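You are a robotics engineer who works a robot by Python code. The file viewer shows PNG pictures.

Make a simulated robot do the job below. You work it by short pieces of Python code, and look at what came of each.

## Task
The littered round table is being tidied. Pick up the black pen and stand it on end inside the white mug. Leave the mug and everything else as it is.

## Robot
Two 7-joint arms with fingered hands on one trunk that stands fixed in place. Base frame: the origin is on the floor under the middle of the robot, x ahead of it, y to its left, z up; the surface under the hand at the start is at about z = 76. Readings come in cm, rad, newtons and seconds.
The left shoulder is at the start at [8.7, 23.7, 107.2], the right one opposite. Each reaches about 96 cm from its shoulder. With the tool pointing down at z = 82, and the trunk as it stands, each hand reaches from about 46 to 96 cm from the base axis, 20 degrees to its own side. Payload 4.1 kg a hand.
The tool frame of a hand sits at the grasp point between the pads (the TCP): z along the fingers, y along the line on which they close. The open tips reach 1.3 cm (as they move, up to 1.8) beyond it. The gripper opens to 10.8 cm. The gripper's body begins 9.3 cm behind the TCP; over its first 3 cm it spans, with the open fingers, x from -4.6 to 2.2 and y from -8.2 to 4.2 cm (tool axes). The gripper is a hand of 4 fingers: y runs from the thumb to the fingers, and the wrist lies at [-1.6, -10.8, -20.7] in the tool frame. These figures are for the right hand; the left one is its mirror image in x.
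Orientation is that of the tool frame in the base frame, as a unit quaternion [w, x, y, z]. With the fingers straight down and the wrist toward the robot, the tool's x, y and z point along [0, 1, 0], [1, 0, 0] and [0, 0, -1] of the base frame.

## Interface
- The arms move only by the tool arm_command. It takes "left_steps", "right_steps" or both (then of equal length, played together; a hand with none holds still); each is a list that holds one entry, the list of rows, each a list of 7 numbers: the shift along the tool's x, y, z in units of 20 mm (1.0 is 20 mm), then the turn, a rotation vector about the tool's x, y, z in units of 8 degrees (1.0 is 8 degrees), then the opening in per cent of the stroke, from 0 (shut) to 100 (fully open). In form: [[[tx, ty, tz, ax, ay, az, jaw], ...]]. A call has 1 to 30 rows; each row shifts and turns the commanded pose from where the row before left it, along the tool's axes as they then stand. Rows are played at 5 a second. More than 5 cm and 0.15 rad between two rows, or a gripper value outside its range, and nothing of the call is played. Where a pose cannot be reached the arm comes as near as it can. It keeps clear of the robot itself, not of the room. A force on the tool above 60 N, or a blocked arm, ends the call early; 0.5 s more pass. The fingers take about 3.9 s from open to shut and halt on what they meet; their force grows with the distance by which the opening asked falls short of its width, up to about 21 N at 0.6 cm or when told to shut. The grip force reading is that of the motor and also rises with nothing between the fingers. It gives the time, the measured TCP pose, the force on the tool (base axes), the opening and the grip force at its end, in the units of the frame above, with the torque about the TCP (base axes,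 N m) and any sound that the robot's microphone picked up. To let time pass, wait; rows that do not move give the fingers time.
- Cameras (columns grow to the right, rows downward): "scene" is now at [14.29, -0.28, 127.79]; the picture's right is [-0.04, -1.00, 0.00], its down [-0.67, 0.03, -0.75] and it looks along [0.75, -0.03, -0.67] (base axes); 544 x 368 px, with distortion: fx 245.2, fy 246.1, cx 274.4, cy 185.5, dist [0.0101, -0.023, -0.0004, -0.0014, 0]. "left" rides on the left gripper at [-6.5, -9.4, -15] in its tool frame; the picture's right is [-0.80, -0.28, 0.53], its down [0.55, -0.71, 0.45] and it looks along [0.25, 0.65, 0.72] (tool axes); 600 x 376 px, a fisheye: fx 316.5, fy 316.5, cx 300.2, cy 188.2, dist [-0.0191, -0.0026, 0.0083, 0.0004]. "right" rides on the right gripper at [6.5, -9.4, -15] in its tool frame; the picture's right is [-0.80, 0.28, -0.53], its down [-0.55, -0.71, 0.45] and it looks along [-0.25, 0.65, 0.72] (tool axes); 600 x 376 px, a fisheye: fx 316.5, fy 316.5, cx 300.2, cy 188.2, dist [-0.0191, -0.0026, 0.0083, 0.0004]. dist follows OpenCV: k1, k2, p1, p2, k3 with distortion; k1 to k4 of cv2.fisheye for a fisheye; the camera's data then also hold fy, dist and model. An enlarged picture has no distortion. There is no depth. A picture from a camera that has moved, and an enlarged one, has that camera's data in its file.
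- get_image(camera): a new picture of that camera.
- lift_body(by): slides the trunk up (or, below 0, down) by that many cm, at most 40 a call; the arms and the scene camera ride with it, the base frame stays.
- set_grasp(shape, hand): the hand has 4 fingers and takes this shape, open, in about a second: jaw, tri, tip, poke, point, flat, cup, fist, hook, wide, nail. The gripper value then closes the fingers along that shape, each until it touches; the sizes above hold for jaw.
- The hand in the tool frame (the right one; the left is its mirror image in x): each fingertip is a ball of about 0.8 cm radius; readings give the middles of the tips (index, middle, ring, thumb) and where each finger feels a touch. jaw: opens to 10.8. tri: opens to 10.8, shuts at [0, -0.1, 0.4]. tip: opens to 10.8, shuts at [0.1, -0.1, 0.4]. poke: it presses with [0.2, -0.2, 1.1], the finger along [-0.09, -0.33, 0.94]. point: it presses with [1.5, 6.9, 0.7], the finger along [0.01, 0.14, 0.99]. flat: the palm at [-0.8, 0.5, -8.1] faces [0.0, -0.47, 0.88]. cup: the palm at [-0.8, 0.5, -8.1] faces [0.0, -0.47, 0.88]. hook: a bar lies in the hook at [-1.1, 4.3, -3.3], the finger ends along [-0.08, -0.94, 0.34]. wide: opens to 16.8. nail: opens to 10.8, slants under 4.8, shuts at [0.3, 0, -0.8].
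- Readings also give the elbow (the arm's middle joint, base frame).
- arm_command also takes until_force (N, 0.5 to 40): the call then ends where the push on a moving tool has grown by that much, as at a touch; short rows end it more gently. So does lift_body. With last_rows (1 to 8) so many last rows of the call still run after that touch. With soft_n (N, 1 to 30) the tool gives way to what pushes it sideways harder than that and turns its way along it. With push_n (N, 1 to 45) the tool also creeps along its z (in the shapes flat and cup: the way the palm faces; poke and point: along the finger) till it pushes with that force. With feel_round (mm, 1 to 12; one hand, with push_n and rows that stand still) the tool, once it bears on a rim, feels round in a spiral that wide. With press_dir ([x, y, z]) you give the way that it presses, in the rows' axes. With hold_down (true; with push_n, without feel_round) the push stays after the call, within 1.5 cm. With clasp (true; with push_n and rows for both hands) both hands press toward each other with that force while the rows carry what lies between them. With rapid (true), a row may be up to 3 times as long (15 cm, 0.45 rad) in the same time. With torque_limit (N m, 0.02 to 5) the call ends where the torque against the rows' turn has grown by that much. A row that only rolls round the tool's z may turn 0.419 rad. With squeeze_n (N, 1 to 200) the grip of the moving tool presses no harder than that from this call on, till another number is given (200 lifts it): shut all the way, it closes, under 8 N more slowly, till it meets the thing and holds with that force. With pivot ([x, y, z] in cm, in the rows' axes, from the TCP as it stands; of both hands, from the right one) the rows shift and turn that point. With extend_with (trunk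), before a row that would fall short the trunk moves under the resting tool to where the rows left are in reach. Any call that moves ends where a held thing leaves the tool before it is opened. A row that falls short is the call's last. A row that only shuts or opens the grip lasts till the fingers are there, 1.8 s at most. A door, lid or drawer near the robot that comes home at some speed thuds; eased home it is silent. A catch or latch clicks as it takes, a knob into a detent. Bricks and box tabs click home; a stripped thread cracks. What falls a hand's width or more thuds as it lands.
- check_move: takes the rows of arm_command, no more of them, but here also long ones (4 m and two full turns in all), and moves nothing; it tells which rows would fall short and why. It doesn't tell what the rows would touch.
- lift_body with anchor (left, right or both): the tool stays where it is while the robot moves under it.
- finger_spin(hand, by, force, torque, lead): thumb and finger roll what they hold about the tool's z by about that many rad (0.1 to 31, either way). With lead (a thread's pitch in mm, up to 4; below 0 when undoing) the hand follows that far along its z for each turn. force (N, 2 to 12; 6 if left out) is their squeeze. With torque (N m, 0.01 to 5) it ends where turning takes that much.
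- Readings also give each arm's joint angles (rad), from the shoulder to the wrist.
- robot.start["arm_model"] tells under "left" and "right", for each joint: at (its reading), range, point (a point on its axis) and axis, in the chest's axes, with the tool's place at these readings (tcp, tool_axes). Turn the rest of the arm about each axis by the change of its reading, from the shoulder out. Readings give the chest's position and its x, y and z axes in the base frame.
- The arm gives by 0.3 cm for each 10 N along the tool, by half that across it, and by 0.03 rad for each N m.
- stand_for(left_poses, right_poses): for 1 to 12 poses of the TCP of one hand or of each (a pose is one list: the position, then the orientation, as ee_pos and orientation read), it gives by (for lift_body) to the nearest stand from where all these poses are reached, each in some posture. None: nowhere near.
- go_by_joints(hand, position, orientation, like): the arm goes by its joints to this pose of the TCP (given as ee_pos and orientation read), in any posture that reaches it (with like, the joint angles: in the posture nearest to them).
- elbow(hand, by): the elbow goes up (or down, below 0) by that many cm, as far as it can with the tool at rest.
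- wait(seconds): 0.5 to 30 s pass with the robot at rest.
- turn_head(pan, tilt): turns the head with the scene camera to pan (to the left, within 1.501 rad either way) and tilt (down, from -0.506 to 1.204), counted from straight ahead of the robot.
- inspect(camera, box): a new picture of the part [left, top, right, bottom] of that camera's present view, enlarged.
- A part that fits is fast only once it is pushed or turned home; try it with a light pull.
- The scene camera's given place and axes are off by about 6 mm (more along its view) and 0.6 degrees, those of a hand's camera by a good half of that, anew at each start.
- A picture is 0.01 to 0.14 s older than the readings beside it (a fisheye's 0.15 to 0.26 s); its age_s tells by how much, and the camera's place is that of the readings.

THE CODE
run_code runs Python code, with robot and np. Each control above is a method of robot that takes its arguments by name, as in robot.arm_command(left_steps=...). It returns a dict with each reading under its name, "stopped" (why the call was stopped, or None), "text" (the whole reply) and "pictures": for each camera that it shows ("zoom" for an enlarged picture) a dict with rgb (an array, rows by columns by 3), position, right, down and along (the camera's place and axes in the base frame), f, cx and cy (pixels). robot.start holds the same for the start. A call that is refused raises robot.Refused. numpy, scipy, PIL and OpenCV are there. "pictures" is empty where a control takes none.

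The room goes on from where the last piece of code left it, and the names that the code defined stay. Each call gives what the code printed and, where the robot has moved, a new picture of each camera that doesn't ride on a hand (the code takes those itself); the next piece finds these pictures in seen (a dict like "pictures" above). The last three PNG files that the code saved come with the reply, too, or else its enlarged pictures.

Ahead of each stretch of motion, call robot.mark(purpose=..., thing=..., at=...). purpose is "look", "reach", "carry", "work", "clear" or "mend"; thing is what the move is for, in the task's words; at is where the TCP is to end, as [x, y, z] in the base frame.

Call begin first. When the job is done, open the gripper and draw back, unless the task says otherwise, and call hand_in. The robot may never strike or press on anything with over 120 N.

Request:
begin()

```text
The code runs in /workdir/runs/start0.
time: 0.0
left_ee_pos: [48.35, 34.99, 107.0]
left_orientation: [0.0, 0.707, 0.707, 0.0]
left_wrist_force: [0.1, -0.2, 0.4]
left_moment: [-0.02, 0.02, 0.0]
left_finger_gap: 10.75
left_finger_force: 0.1
left_shape: jaw
left_fingertips: [[-0.95, 6.07, 0.37], [1.01, 6.19, 0.42], [2.72, 6.2, 0.04], [0.65, -6.12, 0.27]]
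left_joint angles: [0.866, 1.595, -0.182, 2.03, -1.597, 1.593, -2.445]
left_elbow: [19.15, 59.92, 113.28]
right_ee_pos: [64.0, -20.29, 108.51]
right_orientation: [0.0, 0.707, 0.708, -0.002]
right_wrist_force: [0.1, -0.2, 0.0]
right_moment: [0.01, 0.02, 0.0]
right_finger_gap: 10.79
right_finger_force: 0.1
right_shape: jaw
right_fingertips: [[0.95, 6.09, 0.43], [-0.99, 6.2, 0.41], [-2.84, 6.17, -0.02], [-0.71, -6.06, 0.22]]
right_joint angles: [1.34, 1.023, -0.677, 2.04, 1.203, -1.799, 1.138]
right_elbow: [39.02, -47.3, 111.01]
trunk travel left (down, up): [-57.1, 36.9]
chest position: [0.43, 0.05, 106.46]
chest axes: [[1.0, -0.0002, -0.0036], [0.0002, 1.0, -0.0007], [0.0036, 0.0007, 1.0]]
head pan, tilt: [-0.042, 0.724]
at 0 s; pictures: scene
```

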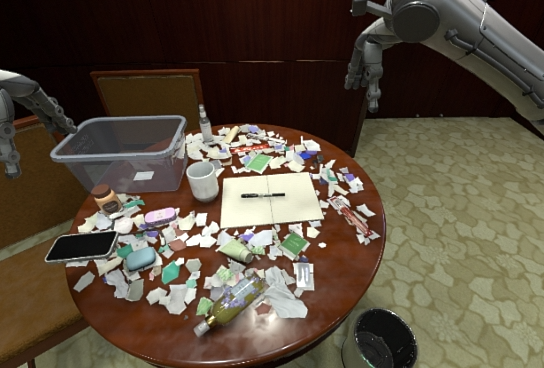

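```python
import json
from PIL import Image
print(robot.start.keys())
print({k:v for k,v in robot.start['pictures']['scene'].items() if k!='rgb'})
print(robot.start['arm_model'])
z1=robot.inspect(camera='scene',box=[170,140,340,255])['pictures']['zoom']
z2=robot.inspect(camera='scene',box=[228,172,298,219])['pictures']['zoom']
z3=robot.inspect(camera='scene',box=[165,152,245,210])['pictures']['zoom']
for i,z in enumerate([z1,z2,z3]):
    print({k:v for k,v in z.items() if k!='rgb'},z['rgb'].shape)
    Image.fromarray(z['rgb']).save(f'z{i}.png')
```

```text
dict_keys(['stopped', 'text', 'time', 'left_ee_pos', 'left_orientation', 'left_wrist_force', 'left_moment', 'left_finger_gap', 'left_finger_force', 'left_shape', 'left_fingertips', 'left_joint angles', 'left_elbow', 'right_ee_pos', 'right_orientation', 'right_wrist_force', 'right_moment', 'right_finger_gap', 'right_finger_force', 'right_shape', 'right_fingertips', 'right_joint angles', 'right_elbow', 'trunk travel left (down, up)', 'chest position', 'chest axes', 'head pan, tilt', 'pictures', 'arm_model'])
{'position': array([ 14.29,  -0.28, 127.79]), 'right': array([-4.270e-02, -9.991e-01,  9.000e-04]), 'down': array([-0.6651,  0.0278, -0.7463]), 'along': array([ 0.7456, -0.0325, -0.6657]), 'f': 245.2, 'cx': 274.4, 'cy': 185.5, 'fy': 246.1, 'dist': array([ 0.0101, -0.023 , -0.0004, -0.0014,  0.    ]), 'model': 'radial', 'age_s': 0.029}
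{'left': {'at': [0.86533, 1.59506, -0.18082, 2.02929, -1.59663, 1.59366, -2.44573], 'range': [[-1.15192, 2.96706], [-0.40143, 2.56563], [-2.56563, 2.56563], [0.03491, 2.51327], [-2.86234, 2.86234], [-2.00713, 2.00713], [-3.00197, 3.00197]], 'point': [[6.61, 16.49, 0.07], [8.27, 23.62, 0.81], [10.64, 34.78, 2.15], [18.61, 60.07, 7.18], [26.56, 55.72, 13.44], [36.64, 36.33, 21.75], [39.97, 36.33, 17.37]], 'axis': [[0.0011, -0.9551, -0.2962], [0.6457, -0.2255, 0.7295], [-0.2068, -0.9713, -0.1172], [0.6069, -0.0334, -0.794], [-0.5966, 0.6409, -0.483], [0.5092, 0.7675, 0.3894], [-0.6065, -0.001, 0.7951]], 'slides': [False, False, False, False, False, False, False], 'tcp': [47.58, 34.73, 1.11], 'tool_axes': [[-0.0006, 1.0, 0.0008], [1.0, 0.0006, 0.0059], [0.0059, 0.0008, -1.0]]}, 'right': {'at': [1.34041, 1.02259, -0.67771, 2.03959, 1.20201, -1.79926, 1.13743], 'range': [[-1.15192, 2.96706], [-0.40143, 2.56563], [-2.56563, 2.56563], [0.03491, 2.51327], [-2.86234, 2.86234], [-2.00713, 2.00713], [-3.00197, 3.00197]], 'point': [[6.61, -16.64, 0.04], [8.73, -23.51, 1.65], [17.11, -31.35, 2.04], [38.51, -47.6, 4.51], [43.37, -39.27, 9.85], [52.28, -22.16, 23.06], [55.62, -22.16, 18.68]], 'axis': [[-0.0011, -0.9556, 0.2948], [-0.225, -0.287, -0.9311], [0.7302, -0.6824, 0.0339], [-0.3615, -0.3437, 0.8667], [0.1874, 0.8838, 0.4287], [0.7217, -0.4199, 0.5504], [0.6067, 0.0007, -0.795]], 'slides': [False, False, False, False, False, False, False], 'tcp': [63.23, -20.53, 2.43], 'tool_axes': [[-0.0005, 1.0, 0.0005], [1.0, 0.0005, 0.0061], [0.0061, 0.0005, -1.0]]}}
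{'position': array([ 14.29,  -0.28, 127.79]), 'right': array([-4.270e-02, -9.991e-01,  9.000e-04]), 'down': array([-0.6651,  0.0278, -0.7463]), 'along': array([ 0.7456, -0.0325, -0.6657]), 'f': 785.9, 'cx': 333.4, 'cy': 147.1, 'age_s': 0.029} (371, 544, 3)
{'position': array([ 14.29,  -0.28, 127.79]), 'right': array([-4.270e-02, -9.991e-01,  9.000e-04]), 'down': array([-0.6651,  0.0278, -0.7463]), 'along': array([ 0.7456, -0.0325, -0.6657]), 'f': 1905.7, 'cx': 360.3, 'cy': 108.1, 'age_s': 0.029} (371, 544, 3)
{'position': array([ 14.29,  -0.28, 127.79]), 'right': array([-4.270e-02, -9.991e-01,  9.000e-04]), 'down': array([-0.6651,  0.0278, -0.7463]), 'along': array([ 0.7456, -0.0325, -0.6657]), 'f': 1575.1, 'cx': 716.7, 'cy': 214.2, 'age_s': 0.029} (371, 544, 3)
at 0 s; pictures: z0.png, z1.png, z2.png
```

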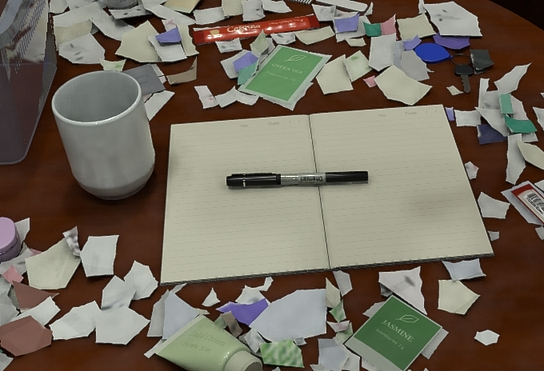

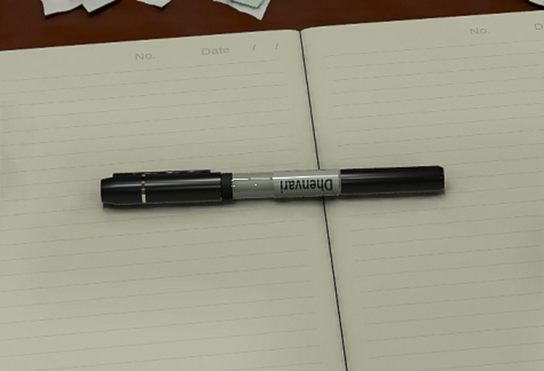

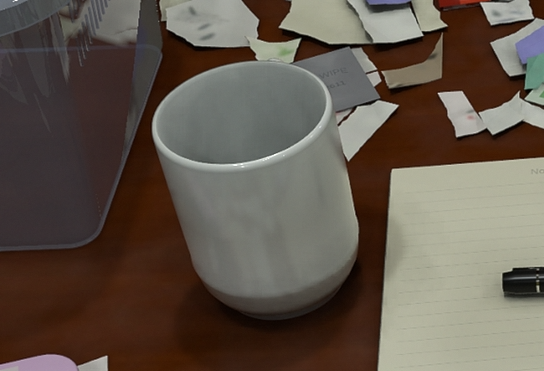

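```python
import cv2
from scipy.spatial.transform import Rotation as Rot
def ray(p,u,v):
    fx=p['f'];fy=p.get('fy',fx)
    if 'dist' in p and p['dist'] is not None:
        K=np.array([[fx,0,p['cx']],[0,fy,p['cy']],[0,0,1.]])
        pt=np.array([[[u,v]]],float)
        if p['model']=='radial': x,y=cv2.undistortPoints(pt,K,np.array(p['dist']))[0,0]
        else: x,y=cv2.fisheye.undistortPoints(pt,K,np.array(p['dist']))[0,0]
    else: x,y=(u-p['cx'])/fx,(v-p['cy'])/fy
    d=x*p['right']+y*p['down']+p['along']
    return np.array(p['position']),d/np.linalg.norm(d)
def onz(p,u,v,z):
    o,d=ray(p,u,v);return o+d*(z-o[2])/d[2]
def proj(p,X):
    X=np.atleast_2d(X)-p['position']
    c=np.stack([X@p['right'],X@p['down'],X@p['along']],1)
    fx=p['f'];fy=p.get('fy',fx)
    K=np.array([[fx,0,p['cx']],[0,fy,p['cy']],[0,0,1.]])
    if 'dist' in p:
        if p['model']=='radial': return cv2.projectPoints(c,np.zeros(3),np.zeros(3),K,np.array(p['dist']))[0][:,0]
        return cv2.fisheye.projectPoints(c[None],np.zeros(3),np.zeros(3),K,np.array(p['dist']))[0][0]
    return (c@K.T)[:,:2]/c[:,2:]
def tri(rs):
    A=np.zeros((3,3));b=np.zeros(3)
    for o,d in rs:
        M=np.eye(3)-np.outer(d,d);A+=M;b+=M@o
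    X=np.linalg.solve(A,b)
    return X,[np.linalg.norm(np.cross(X-o,d)) for o,d in rs]
np.set_printoptions(precision=3,suppress=True)
print(onz(z2,101,191,77.3),onz(z2,444,179,77.3))
print(onz(z3,280,290,76))
for z in (84,85,86,87): print(z,[onz(z3,u,v,z) for u,v in [(153,125),(333,100),(250,60),(235,170)]])
L0=robot.get_image(camera='left')['pictures']['left']
R0=robot.get_image(camera='right')['pictures']['right']
Image.fromarray(L0['rgb']).resize((1200,752),Image.LANCZOS).save('L0.png');Image.fromarray(R0['rgb']).resize((1200,752),Image.LANCZOS).save('R0.png')
Image.fromarray(robot.start['pictures']['scene']['rgb']).resize((1088,736),Image.LANCZOS).save('S0.png')
```

```text
[66.529  7.287 77.3  ] [66.641 -5.766 77.3  ]
[67.819 17.86  76.   ]
84 [array([70.351, 22.43 , 84.   ]), array([71.852, 14.67 , 84.   ]), array([75.101, 18.983, 84.   ]), array([67.061, 18.204, 84.   ])]
85 [array([69.071, 21.911, 85.   ]), array([70.537, 14.328, 85.   ]), array([73.712, 18.543, 85.   ]), array([65.856, 17.782, 85.   ])]
86 [array([67.79 , 21.393, 86.   ]), array([69.223, 13.987, 86.   ]), array([72.324, 18.103, 86.   ]), array([64.651, 17.359, 86.   ])]
87 [array([66.51 , 20.874, 87.   ]), array([67.908, 13.645, 87.   ]), array([70.935, 17.663, 87.   ]), array([63.446, 16.937, 87.   ])]
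at 0 s; pictures: L0.png, R0.png, S0.png
```

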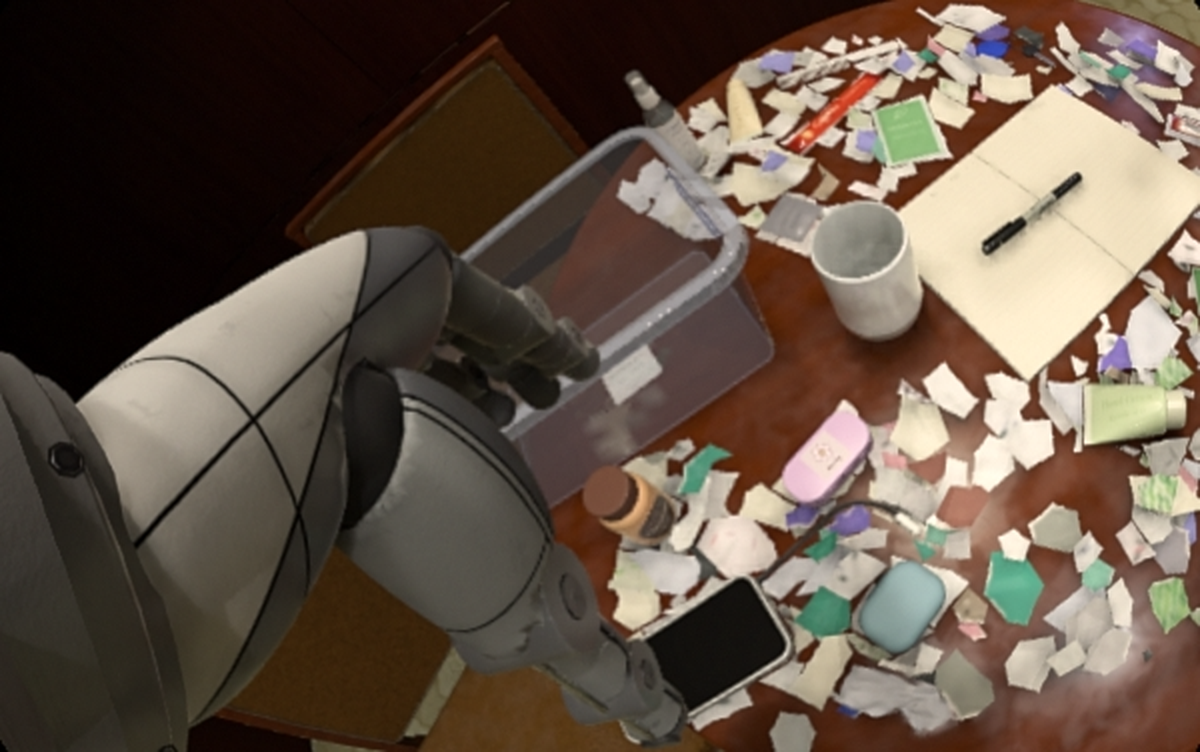

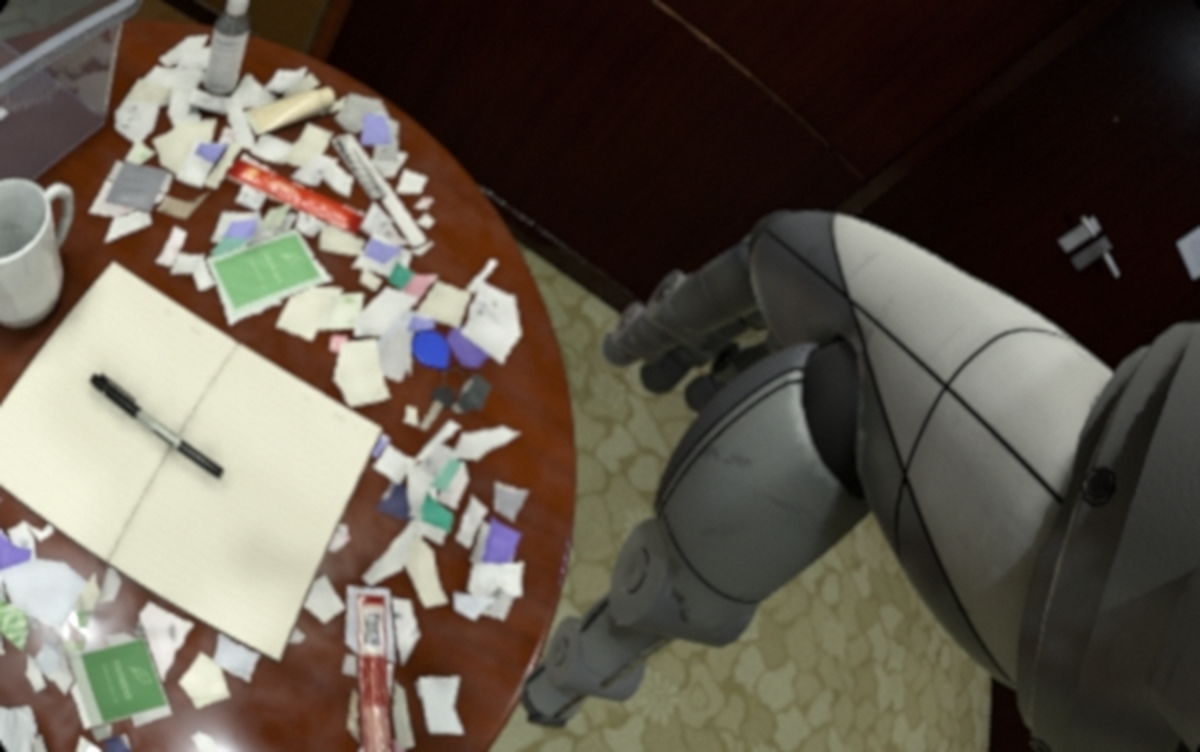

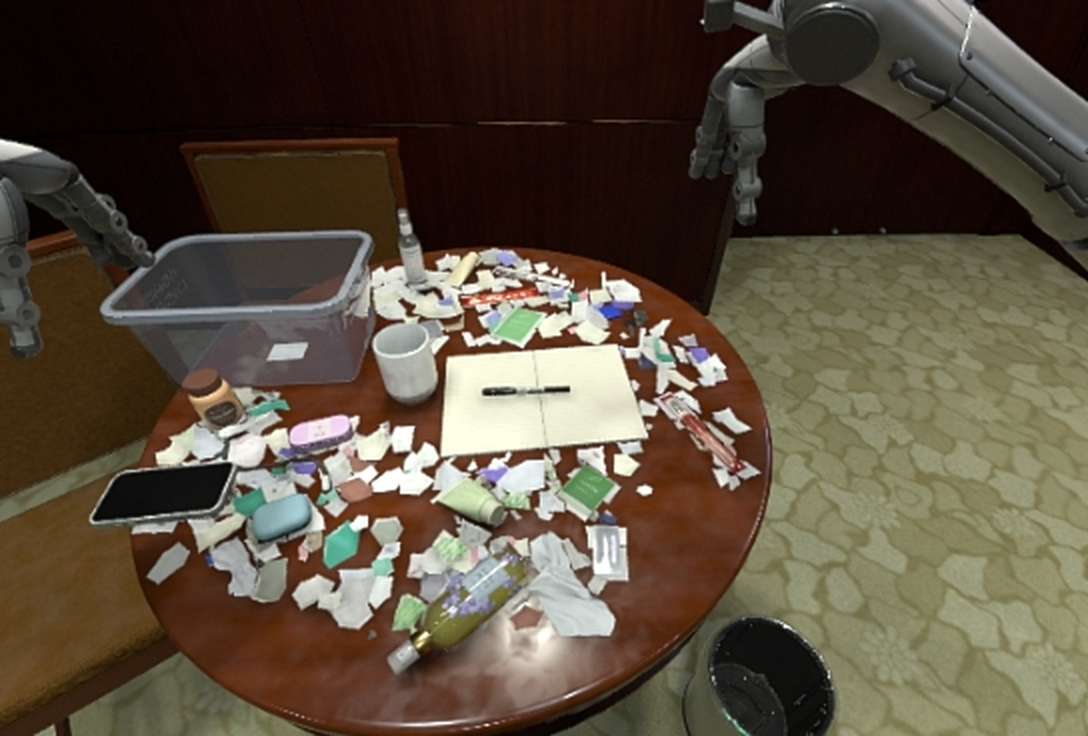

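```python
Lz=robot.inspect(camera='left',box=[440,35,600,195])['pictures']['zoom']
Rz=robot.inspect(camera='right',box=[0,120,200,340])['pictures']['zoom']
Lm=robot.inspect(camera='left',box=[385,90,485,180])['pictures']['zoom']
for n,z in dict(Lz=Lz,Rz=Rz,Lm=Lm).items():
    print({k:v for k,v in z.items() if k!='rgb'},z['rgb'].shape)
    im=Image.fromarray(z['rgb']);im.resize((im.width*2,im.height*2),Image.LANCZOS).save(n+'.png')
```

```text
{'position': array([ 39.05,  28.38, 122.15]), 'right': array([-0.283, -0.797, -0.533]), 'down': array([-0.707,  0.549, -0.446]), 'along': array([ 0.648,  0.251, -0.719]), 'f': 509.5, 'cx': -242.1, 'cy': 506.7, 'age_s': 0.208} (600, 600, 3)
{'position': array([ 54.82, -13.88, 123.33]), 'right': array([ 0.283, -0.798,  0.532]), 'down': array([-0.707, -0.549, -0.447]), 'along': array([ 0.648, -0.249, -0.719]), 'f': 453.7, 'cx': 749.8, 'cy': 186.0, 'age_s': 0.181} (600, 600, 3)
{'position': array([ 39.05,  28.38, 122.15]), 'right': array([-0.283, -0.797, -0.533]), 'down': array([-0.707,  0.549, -0.446]), 'along': array([ 0.648,  0.251, -0.719]), 'f': 1428.7, 'cx': -392.8, 'cy': 582.6, 'age_s': 0.208} (600, 600, 3)
at 0 s; pictures: Lz.png, Rz.png, Lm.png
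```

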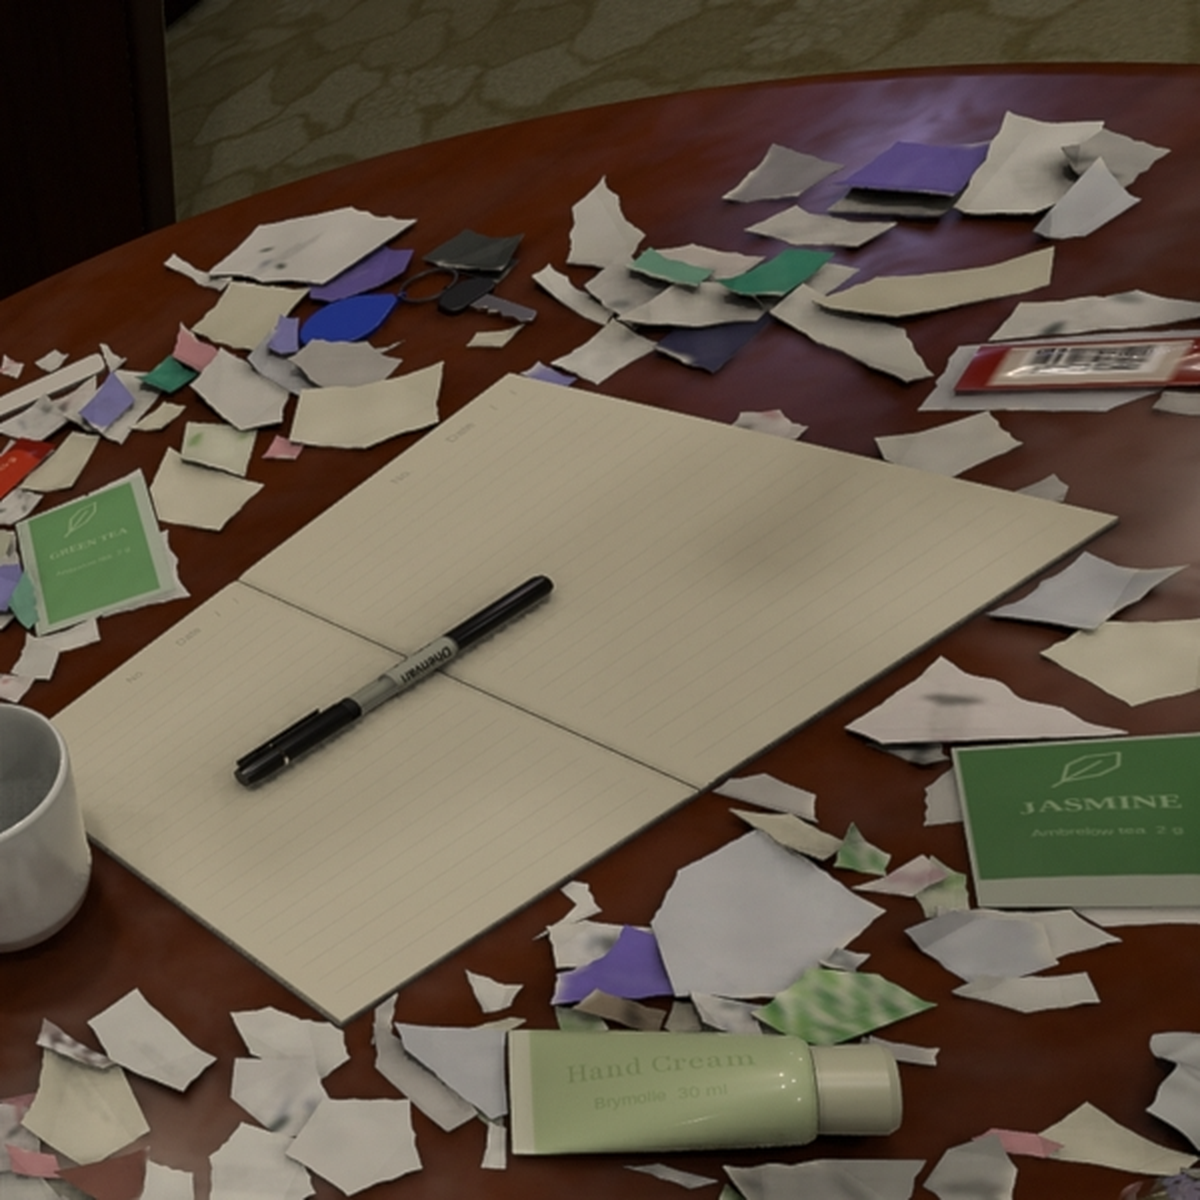

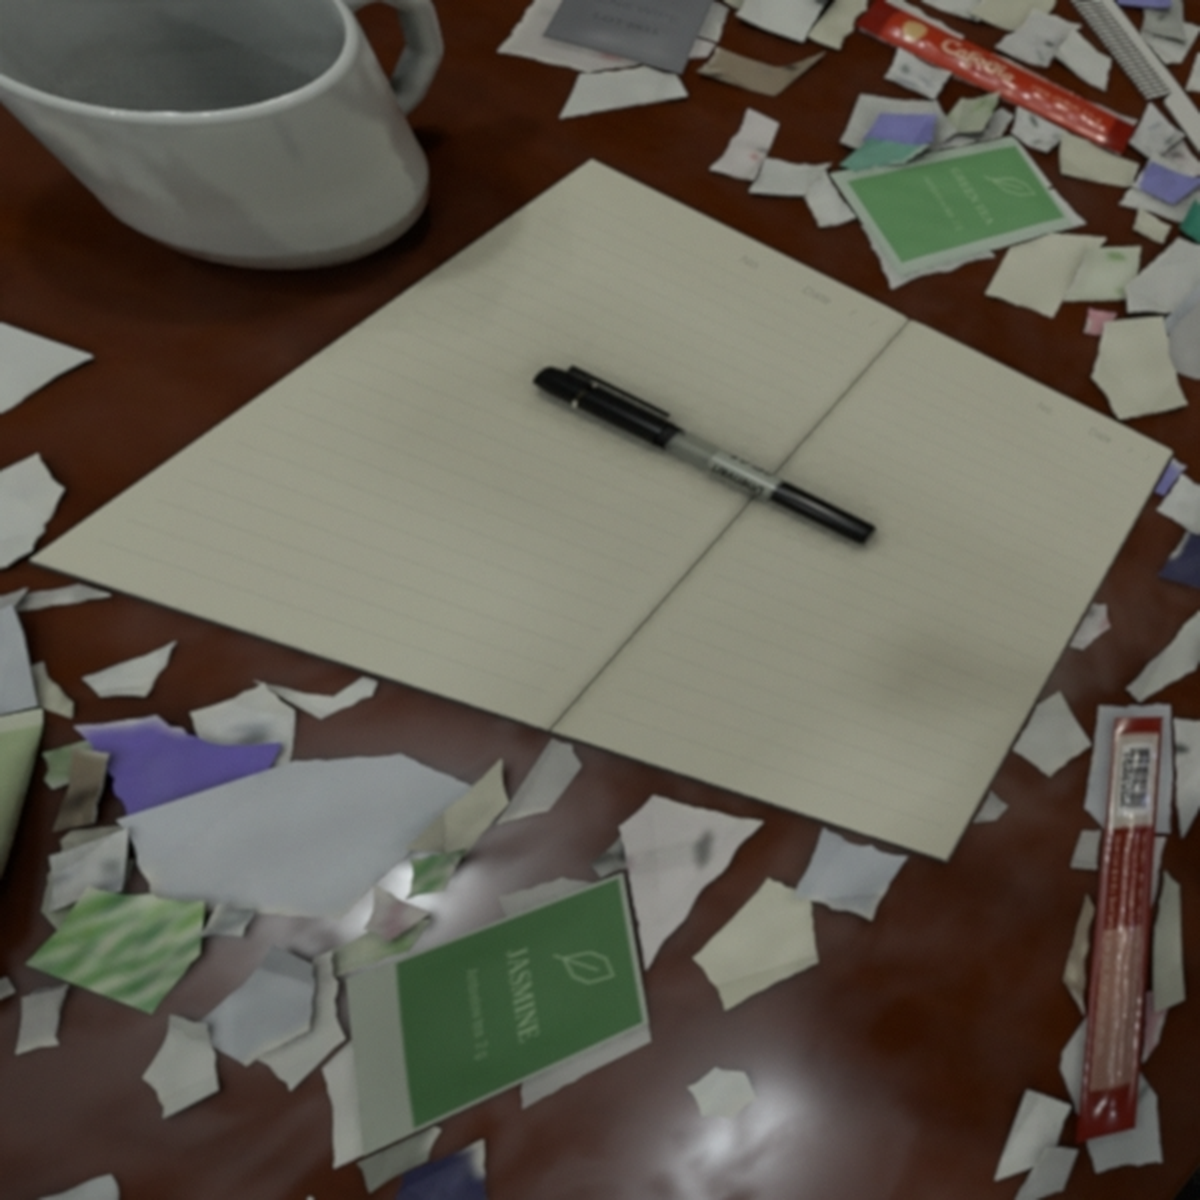

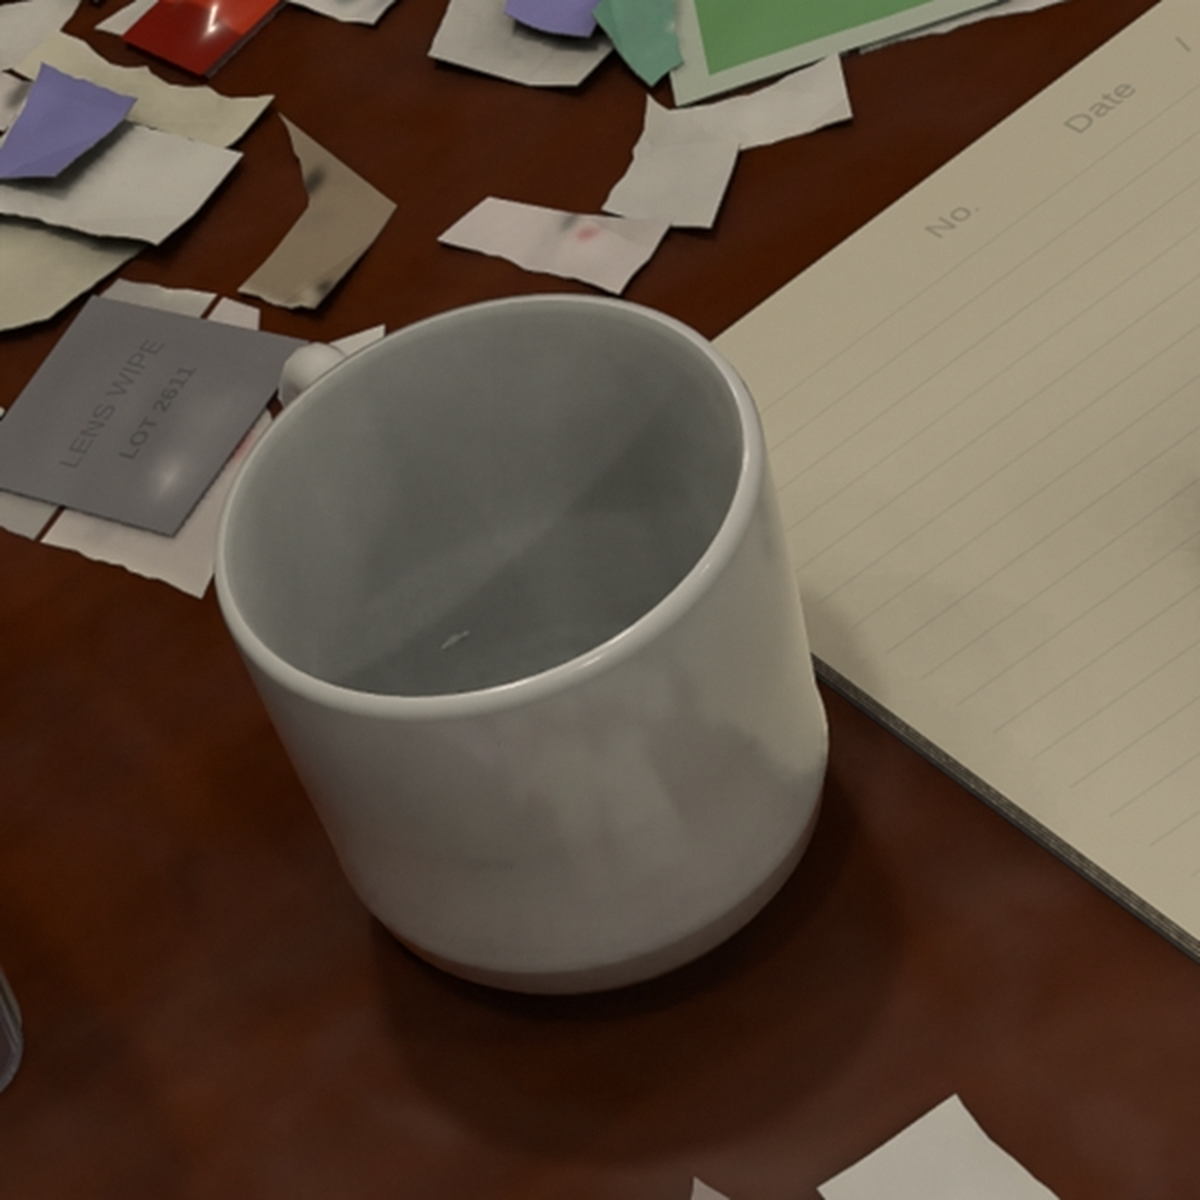

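```python
def r2(p,u,v): return ray(p,(u-.5)/2,(v-.5)/2)
pts={'cap':[ray(z2,102,191),r2(Lz,243,777),r2(Rz,540,377)],
'tail':[ray(z2,443,179),r2(Lz,547,584),r2(Rz,868,534)],
'spineFar':[ray(z2,300,30),r2(Lz,238,580),r2(Rz,908,320)],
'spineNear':[ray(z1,330,268),r2(Lz,700,789),r2(Rz,552,729)],
'cornNL':[ray(z1,161,283),r2(Lz,342,1020),r2(Rz,31,558)],
'cornNR':[ray(z1,493,253),r2(Lz,1117,517),r2(Rz,947,859)],
'cornFR':[ray(z1,442,104),r2(Lz,509,374),r2(Rz,1172,453)]}
P={}
for k,v in pts.items():
    X,e=tri(v);P[k]=X;print(k,X,np.round(e,2),'LR',tri(v[1:])[0],np.round(tri(v[1:])[1],2))
from scipy.optimize import least_squares
rimL=[(222,570),(240,490),(300,402),(400,335),(550,299),(650,312),(720,365),(752,450),(725,545),(650,625),(550,680),(420,706),(320,690),(250,645)]
rimS=[(155,125),(170,97),(210,73),(260,62),(305,70),(331,98),(320,131),(285,156),(235,167),(190,163),(163,147)]
rimR=[(20,90),(100,112),(180,117),(270,107),(330,80),(354,40),(345,5)]
rays=[r2(Lm,*p) for p in rimL]+[ray(z3,*p) for p in rimS]+[r2(Rz,*p) for p in rimR]
def res(x,rays): return [np.linalg.norm((o+d*(x[2]-o[2])/d[2])[:2]-x[:2])-x[3] for o,d in rays]
s=least_squares(res,[68,18,86,3.8],args=(rays,));print(s.x,np.round(s.fun,2))
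s=least_squares(res,[68,18,86,3.8],args=(rays[:14]+rays[25:],));print(s.x,np.round(s.fun,2))
S0=robot.start['pictures']['scene']
print('box corner',tri([r2(S0,338,310),r2(L0,737,255)]),tri([r2(S0,368,236),r2(L0,640,132)]))
print('bottle top',tri([r2(S0,403,210),r2(L0,632,72)]))
```

```text
cap [67.428  7.658 76.25 ] [0.29 0.24 0.15] LR [67.397  7.818 76.135] [0.12 0.12]
tail [67.779 -5.642 76.077] [0.23 0.27 0.26] LR [67.758 -5.525 76.01 ] [0.24 0.24]
spineFar [77.996 -0.126 75.34 ] [0.35 0.27 0.22] LR [77.975  0.054 75.231] [0.16 0.16]
spineNear [57.213 -1.762 75.45 ] [0.21 0.26 0.09] LR [57.174 -1.711 75.23 ] [0.14 0.14]
cornNL [56.016 12.464 75.722] [0.27 0.29 0.16] LR [55.96 12.61 75.57] [0.18 0.18]
cornNR [ 58.379 -16.038  75.406] [0.14 0.19 0.07] LR [ 58.362 -16.065  75.209] [0.11 0.11]
cornFR [ 79.242 -14.481  75.256] [0.3  0.24 0.12] LR [ 79.258 -14.395  75.054] [0.09 0.09]
[69.165 18.304 85.276  3.704] [ 0.09 -0.1  -0.16 -0.23 -0.23 -0.13 -0.09  0.07  0.22  0.28  0.31  0.32
  0.29  0.25 -0.3  -0.2  -0.02  0.3   0.43  0.42  0.28  0.11 -0.21 -0.33
 -0.35 -0.04 -0.2  -0.34 -0.3  -0.21 -0.07  0.13]
[69.057 18.497 85.26   3.723] [-0.06 -0.16 -0.11 -0.08 -0.01  0.08  0.06  0.13  0.19  0.16  0.12  0.08
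  0.04  0.03 -0.17 -0.24 -0.29 -0.16 -0.02  0.12  0.28]
box corner (array([72.004, 26.699, 88.468]), [np.float64(0.2444670972139963), np.float64(0.24446709721397433)]) (array([91.866, 26.805, 89.612]), [np.float64(0.26587412309740455), np.float64(0.26587412309739833)])
bottle top (array([103.809,  23.163,  89.096]), [np.float64(0.015917237830791537), np.float64(0.015917237830769187)])
at 0 s; pictures: none, as the robot has not moved
```

```python
st=robot.start
def Rq(q): return Rot.from_quat([q[1],q[2],q[3],q[0]])
def qR(R): q=R.as_quat();return [float(q[3]),float(q[0]),float(q[1]),float(q[2])]
Rd=Rot.from_matrix(np.array([[0,1,0],[1,0,0],[0,0,-1.]]).T)
def Rx(a):return Rot.from_euler('x',a,degrees=True)
def Ry(a):return Rot.from_euler('y',a,degrees=True)
def Rzz(a):return Rot.from_euler('z',a,degrees=True)
def fk(hand,q,s=st):
    m=robot.start['arm_model'][hand];R=np.eye(3);t=np.zeros(3);ps=[]
    for i in range(7):
        p=np.array(m['point'][i]);ps.append(R@p+t)
        Ri=Rot.from_rotvec(np.array(m['axis'][i])*(q[i]-m['at'][i])).as_matrix()
        t=t+R@(p-Ri@p);R=R@Ri
    C=np.array(s['chest axes']).T;c=np.array(s['chest position'])
    return C@(R@np.array(m['tcp'])+t)+c,Rot.from_matrix(C@R@np.array(m['tool_axes']).T),np.array([C@p+c for p in ps])
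def ik(hand,p,R,q0):
    rg=np.array(robot.start['arm_model'][hand]['range'])
    def f(q):
        a,B,_=fk(hand,q);return np.r_[a-p,30*(B*R.inv()).as_rotvec(),0.3*(q-q0)]
    s=least_squares(f,np.clip(q0,rg[:,0]+.051,rg[:,1]-.051),bounds=(rg[:,0]+.05,rg[:,1]-.05));return s.x,np.linalg.norm(s.fun[:6])
def follow(hand,q,p0,R0_,p1,R1,n=8):
    rv=(R1*R0_.inv()).as_rotvec();em=0
    for k in range(1,n+1):
        q,e=ik(hand,p0+(p1-p0)*k/n,Rot.from_rotvec(rv*k/n)*R0_,q);em=max(e,em)
    return q,em
pp=np.array([67.7,-3.7,76.2]);pm=np.array([69.1,18.4,87.5])
for hand,yaws in (('right',(30,60,90,120)),('left',(0,30,60))):
  for th in (0,25):
    q0=np.array(st[hand+'_joint angles']);Rp=Rx(th)*Rd
    q1,e=follow(hand,q0,np.array(st[hand+'_ee_pos']),Rd,pp,Rp);print(hand,'pick',th,q1,round(e,2))
    for yaw in yaws:
        Rm=Rzz(yaw)*Rx(-90)*Rp
        q2,e=follow(hand,q1,pp,Rp,pm+[0,0,12],Rm);q3,e3=follow(hand,q2,pm+[0,0,12],Rm,pm,Rm,3)
        print('   yaw',yaw,q3,round(e,2),round(e3,2),'elbow',fk(hand,q3)[2][3],'ang',round(np.degrees((Rm*Rp.inv()).magnitude())))
a=robot.inspect(camera='scene',box=[325,55,410,120])['pictures']['zoom']
b=robot.inspect(camera='right',box=[280,120,390,220])['pictures']['zoom']
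def save(z,n,k=2):
    im=Image.fromarray(z['rgb']);im.resize((im.width*k,im.height*k),Image.LANCZOS).save(n+'.png')
save(a,'a');save(b,'b',1)
```

```text
right pick 0 [ 1.043  0.563 -1.152  1.806  0.542 -1.489  1.374] 0.0
   yaw 30 [ 1.595 -0.351 -2.001  0.749  0.505 -1.691  0.579] 0.0 0.01 elbow [ 37.955   0.854 100.484] ang 94
   yaw 60 [ 1.623  0.02  -1.98   1.396  0.079 -1.54   0.706] 0.0 0.0 elbow [ 45.224 -10.342 105.318] ang 104
   yaw 90 [ 1.498  0.32  -1.904  1.548 -0.5   -1.049  0.753] 0.0 0.0 elbow [ 47.367 -22.378 104.101] ang 120
   yaw 120 [ 0.842  0.306 -0.945  1.37  -0.981  0.169  0.268] 0.01 0.0 elbow [ 38.453 -28.658  83.433] ang 139
right pick 25 [ 0.802  0.622 -0.912  1.868  0.551 -1.162  1.379] 0.0
   yaw 30 [ 1.622 -0.168 -1.671  1.025  0.548 -1.673  0.721] 0.0 0.0 elbow [ 41.948  -3.724 104.044] ang 94
   yaw 60 [ 1.534  0.145 -1.653  1.513  0.238 -1.391  0.612] 0.0 0.0 elbow [ 46.518 -15.209 104.258] ang 104
   yaw 90 [ 1.373  0.386 -1.545  1.673  0.024 -0.846  0.338] 0.0 0.0 elbow [ 46.85  -25.814 101.061] ang 120
   yaw 120 [ 1.362  0.53  -1.547  1.578  0.144 -0.117  0.034] 0.0 0.0 elbow [ 46.352 -31.164 102.361] ang 139
left pick 0 [ 1.142  0.401 -0.923  1.455 -2.559  1.485 -2.061] 0.0
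   yaw 0 [ 0.424  0.435  0.02   1.314 -1.283  0.938 -2.918] 0.0 0.0 elbow [26.444 38.667 76.441] ang 90
   yaw 30 [ 0.299  0.701 -0.228  1.753 -2.332  0.264 -1.604] 0.0 0.0 elbow [21.095 47.289 79.234] ang 94
   yaw 60 [ 1.922  0.378 -2.516  1.974 -2.812  1.679  1.284] 1.96 2.39 elbow [ 45.959  20.945 119.906] ang 104
left pick 25 [ 1.31   0.23  -1.093  1.243 -2.651  1.724 -2.189] 0.0
   yaw 0 [ 0.511  0.648 -0.097  1.441 -1.6    0.973 -2.703] 0.0 0.0 elbow [28.511 44.852 81.906] ang 90
   yaw 30 [ 0.436  0.785 -0.206  1.877 -2.431  0.816 -1.613] 0.0 0.0 elbow [25.209 49.1   83.433] ang 94
   yaw 60 [ 1.809  0.892 -2.064  2.074 -2.812  1.352  0.4  ] 0.01 0.04 elbow [ 41.907  39.409 120.815] ang 104
at 0 s; pictures: a.png, b.png
```

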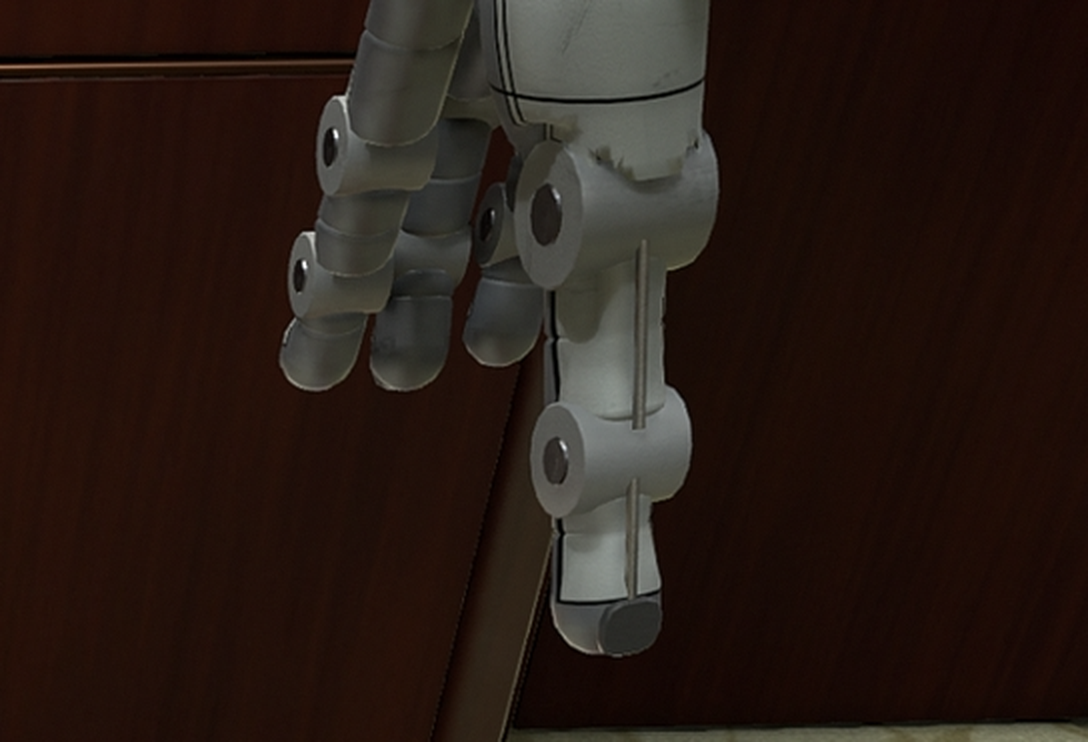

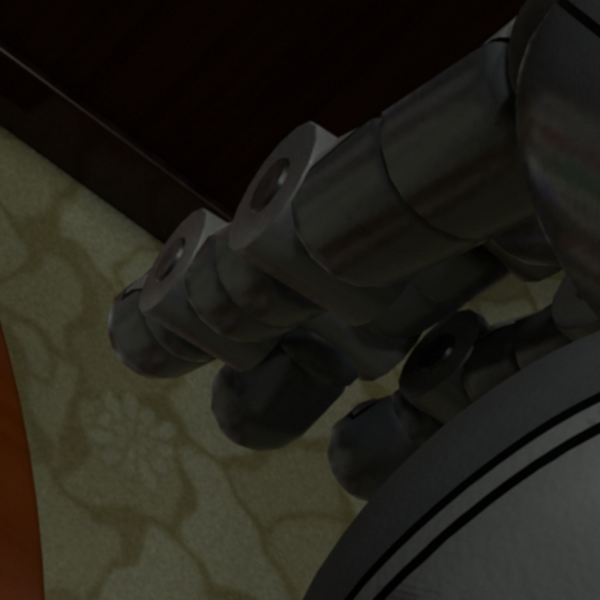

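```python
robot.mark(purpose='reach',thing='black pen',at=[67.7,-3.7,76.0])
cur=robot.set_grasp(shape='nail',hand='right');print(cur['text'])
a=robot.inspect(camera='scene',box=[315,35,430,120])['pictures']['zoom']
b=robot.get_image(camera='right')['pictures']['right']
save(a,'a');save(b,'b',2)
```

```text
time: 0.9
left_ee_pos: [48.36, 34.96, 107.0]
left_orientation: [0.0, 0.707, 0.707, -0.001]
left_wrist_force: [0.7, -0.4, 0.4]
left_moment: [0.01, 0.02, 0.0]
left_finger_gap: 10.75
left_finger_force: 0.0
left_shape: jaw
left_fingertips: [[-0.95, 6.07, 0.37], [1.01, 6.19, 0.42], [2.72, 6.2, 0.04], [0.65, -6.12, 0.27]]
left_joint angles: [0.869, 1.593, -0.183, 2.028, -1.597, 1.595, -2.445]
left_elbow: [19.16, 59.91, 113.29]
right_ee_pos: [64.02, -20.29, 108.53]
right_orientation: [0.0, 0.707, 0.708, -0.002]
right_wrist_force: [0.6, -0.4, -0.5]
right_moment: [0.01, -0.03, 0.0]
right_finger_gap: 9.99
right_finger_force: 0.1
right_shape: nail
right_fingertips: [[0.02, 6.04, 0.27], [-1.04, -0.44, -4.65], [-2.75, -0.82, -5.66], [-0.71, -6.06, 0.22]]
right_joint angles: [1.342, 1.023, -0.679, 2.039, 1.203, -1.799, 1.136]
right_elbow: [39.02, -47.3, 111.01]
trunk travel left (down, up): [-57.1, 36.9]
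chest position: [0.42, 0.05, 106.46]
chest axes: [[1.0, 0.0, -0.0036], [0.0, 1.0, -0.0007], [0.0036, 0.0007, 1.0]]
head pan, tilt: [-0.042, 0.724]
at 2 s; pictures: scene, a.png, b.png
```

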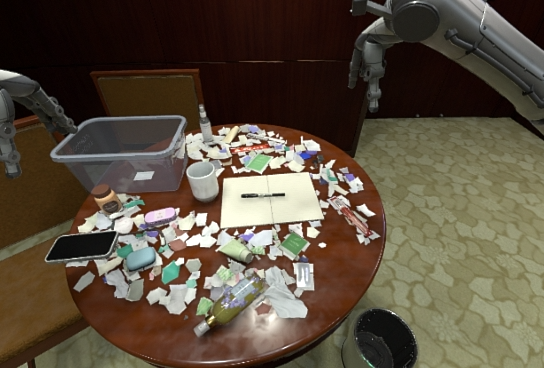

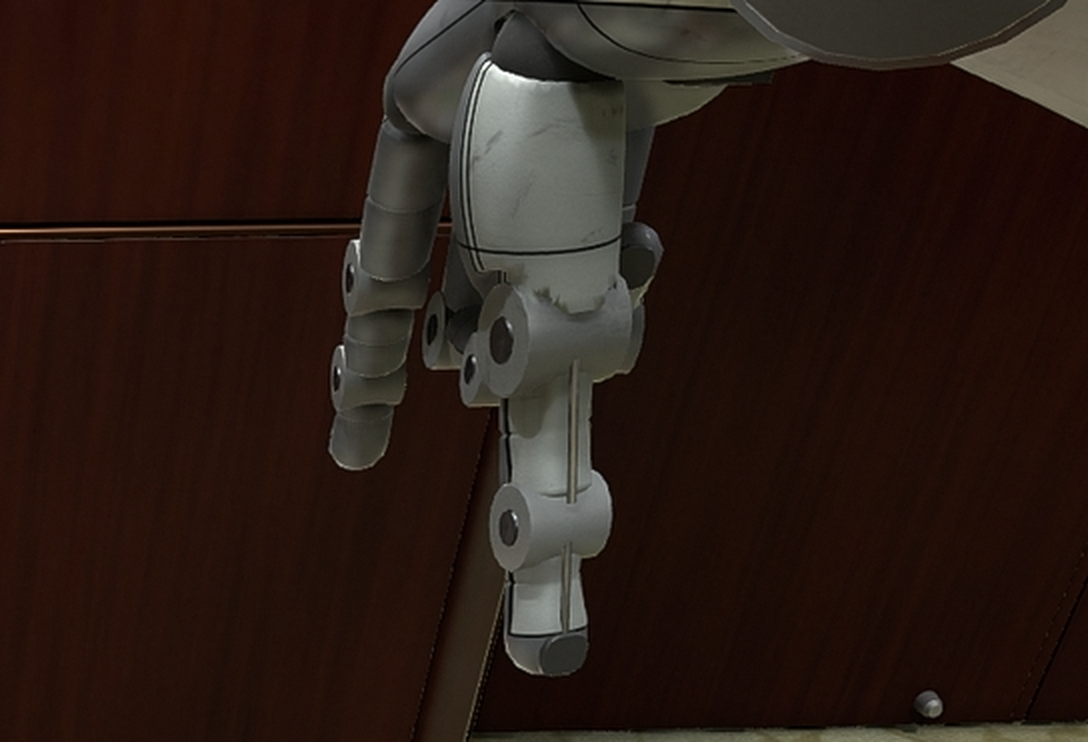

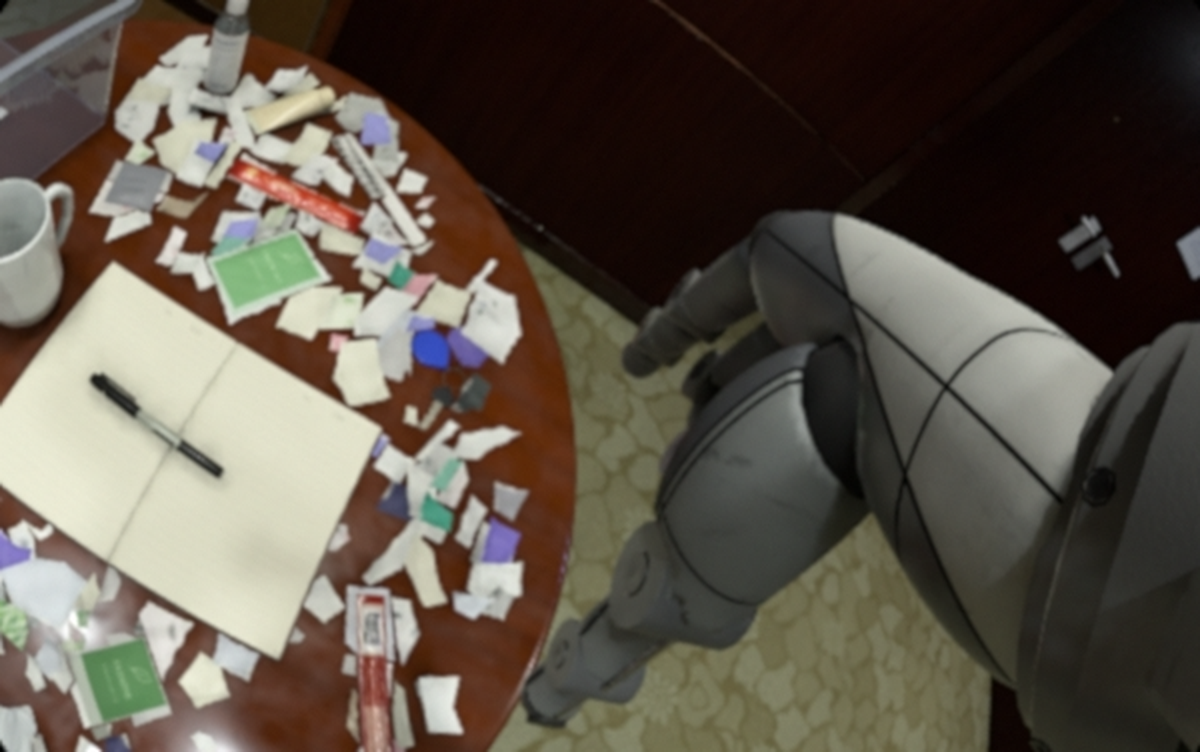

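```python
def pose(s=None):
    s=s or cur
    return np.array(s['right_ee_pos'],float),Rq(s['right_orientation'])
def rows_to(poses,jaws,start=None):
    p,R=start or pose();out=[]
    for (p1,R1),j in zip(poses,jaws):
        out.append([float(v) for v in np.r_[R.inv().apply(p1-p)/2,np.degrees((R.inv()*R1).as_rotvec())/8,j]]);p,R=p1,R1
    return out
def ease(t): return t*t*(3-2*t)
def bez(P_,t):
    P_=[np.array(p,float) for p in P_]
    while len(P_)>1:P_=[a*(1-t)+b*t for a,b in zip(P_[:-1],P_[1:])]
    return P_[0]
def slerp(A,B,t): return Rot.from_rotvec((B*A.inv()).as_rotvec()*t)*A
def show(s):
    print('\n'.join(l for l in s['text'].split('\n') if not l.startswith(('left_','chest axes','head','trunk'))));print('stopped',s['stopped'])
Rp=Rzz(1.5)*Rx(18)*Rd
p0,R0_=pose();ph=np.array([67.72,-3.5,79.8])
n=16;ts=[ease(k/n) for k in range(1,n+1)]
poses=[(bez([p0,ph+[0,-1,12],ph],t),slerp(R0_,Rp,t)) for t in ts]
rows=rows_to(poses,[max(21,100-79*k/14) for k in range(1,n+1)])
print(robot.check_move(right_steps=[rows])['text'])
cur=robot.arm_command(right_steps=[rows]);show(cur)
R1=robot.get_image(camera='right')['pictures']['right'];save(R1,'R1')
R1z=robot.inspect(camera='right',box=[130,170,336,376])['pictures']['zoom'];save(R1z,'R1z')
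L1z=robot.inspect(camera='left',box=[485,40,585,140])['pictures']['zoom'];save(L1z,'L1z')
```

```text
every row is in reach
right fingertips at the last pose, as now bent (base frame): [[73.8, -3.3, 79.5], [67.3, -6.1, 84.3], [67.1, -8.0, 84.6], [61.6, -4.3, 79.4]]
time: 8.9
right_ee_pos: [67.76, -3.61, 79.93]
right_orientation: [-0.111, 0.688, 0.709, 0.108]
right_wrist_force: [-0.3, 0.5, 0.3]
right_moment: [0.01, 0.02, 0.02]
right_finger_gap: 2.32
right_finger_force: 0.0
right_shape: nail
right_fingertips: [[0.16, 1.86, -0.72], [-0.95, -0.31, -5.13], [-2.68, -0.85, -5.93], [-0.01, -2.01, -0.87]]
right_joint angles: [0.942, 0.665, -0.981, 1.915, 0.625, -1.283, 1.393]
right_elbow: [39.55, -40.4, 91.46]
right joints allow a turn about the tool's z of: [1.92, -3.84]
chest position: [0.43, 0.09, 106.48]
stopped None
at 9 s; pictures: scene, R1.png, R1z.png, L1z.png
```

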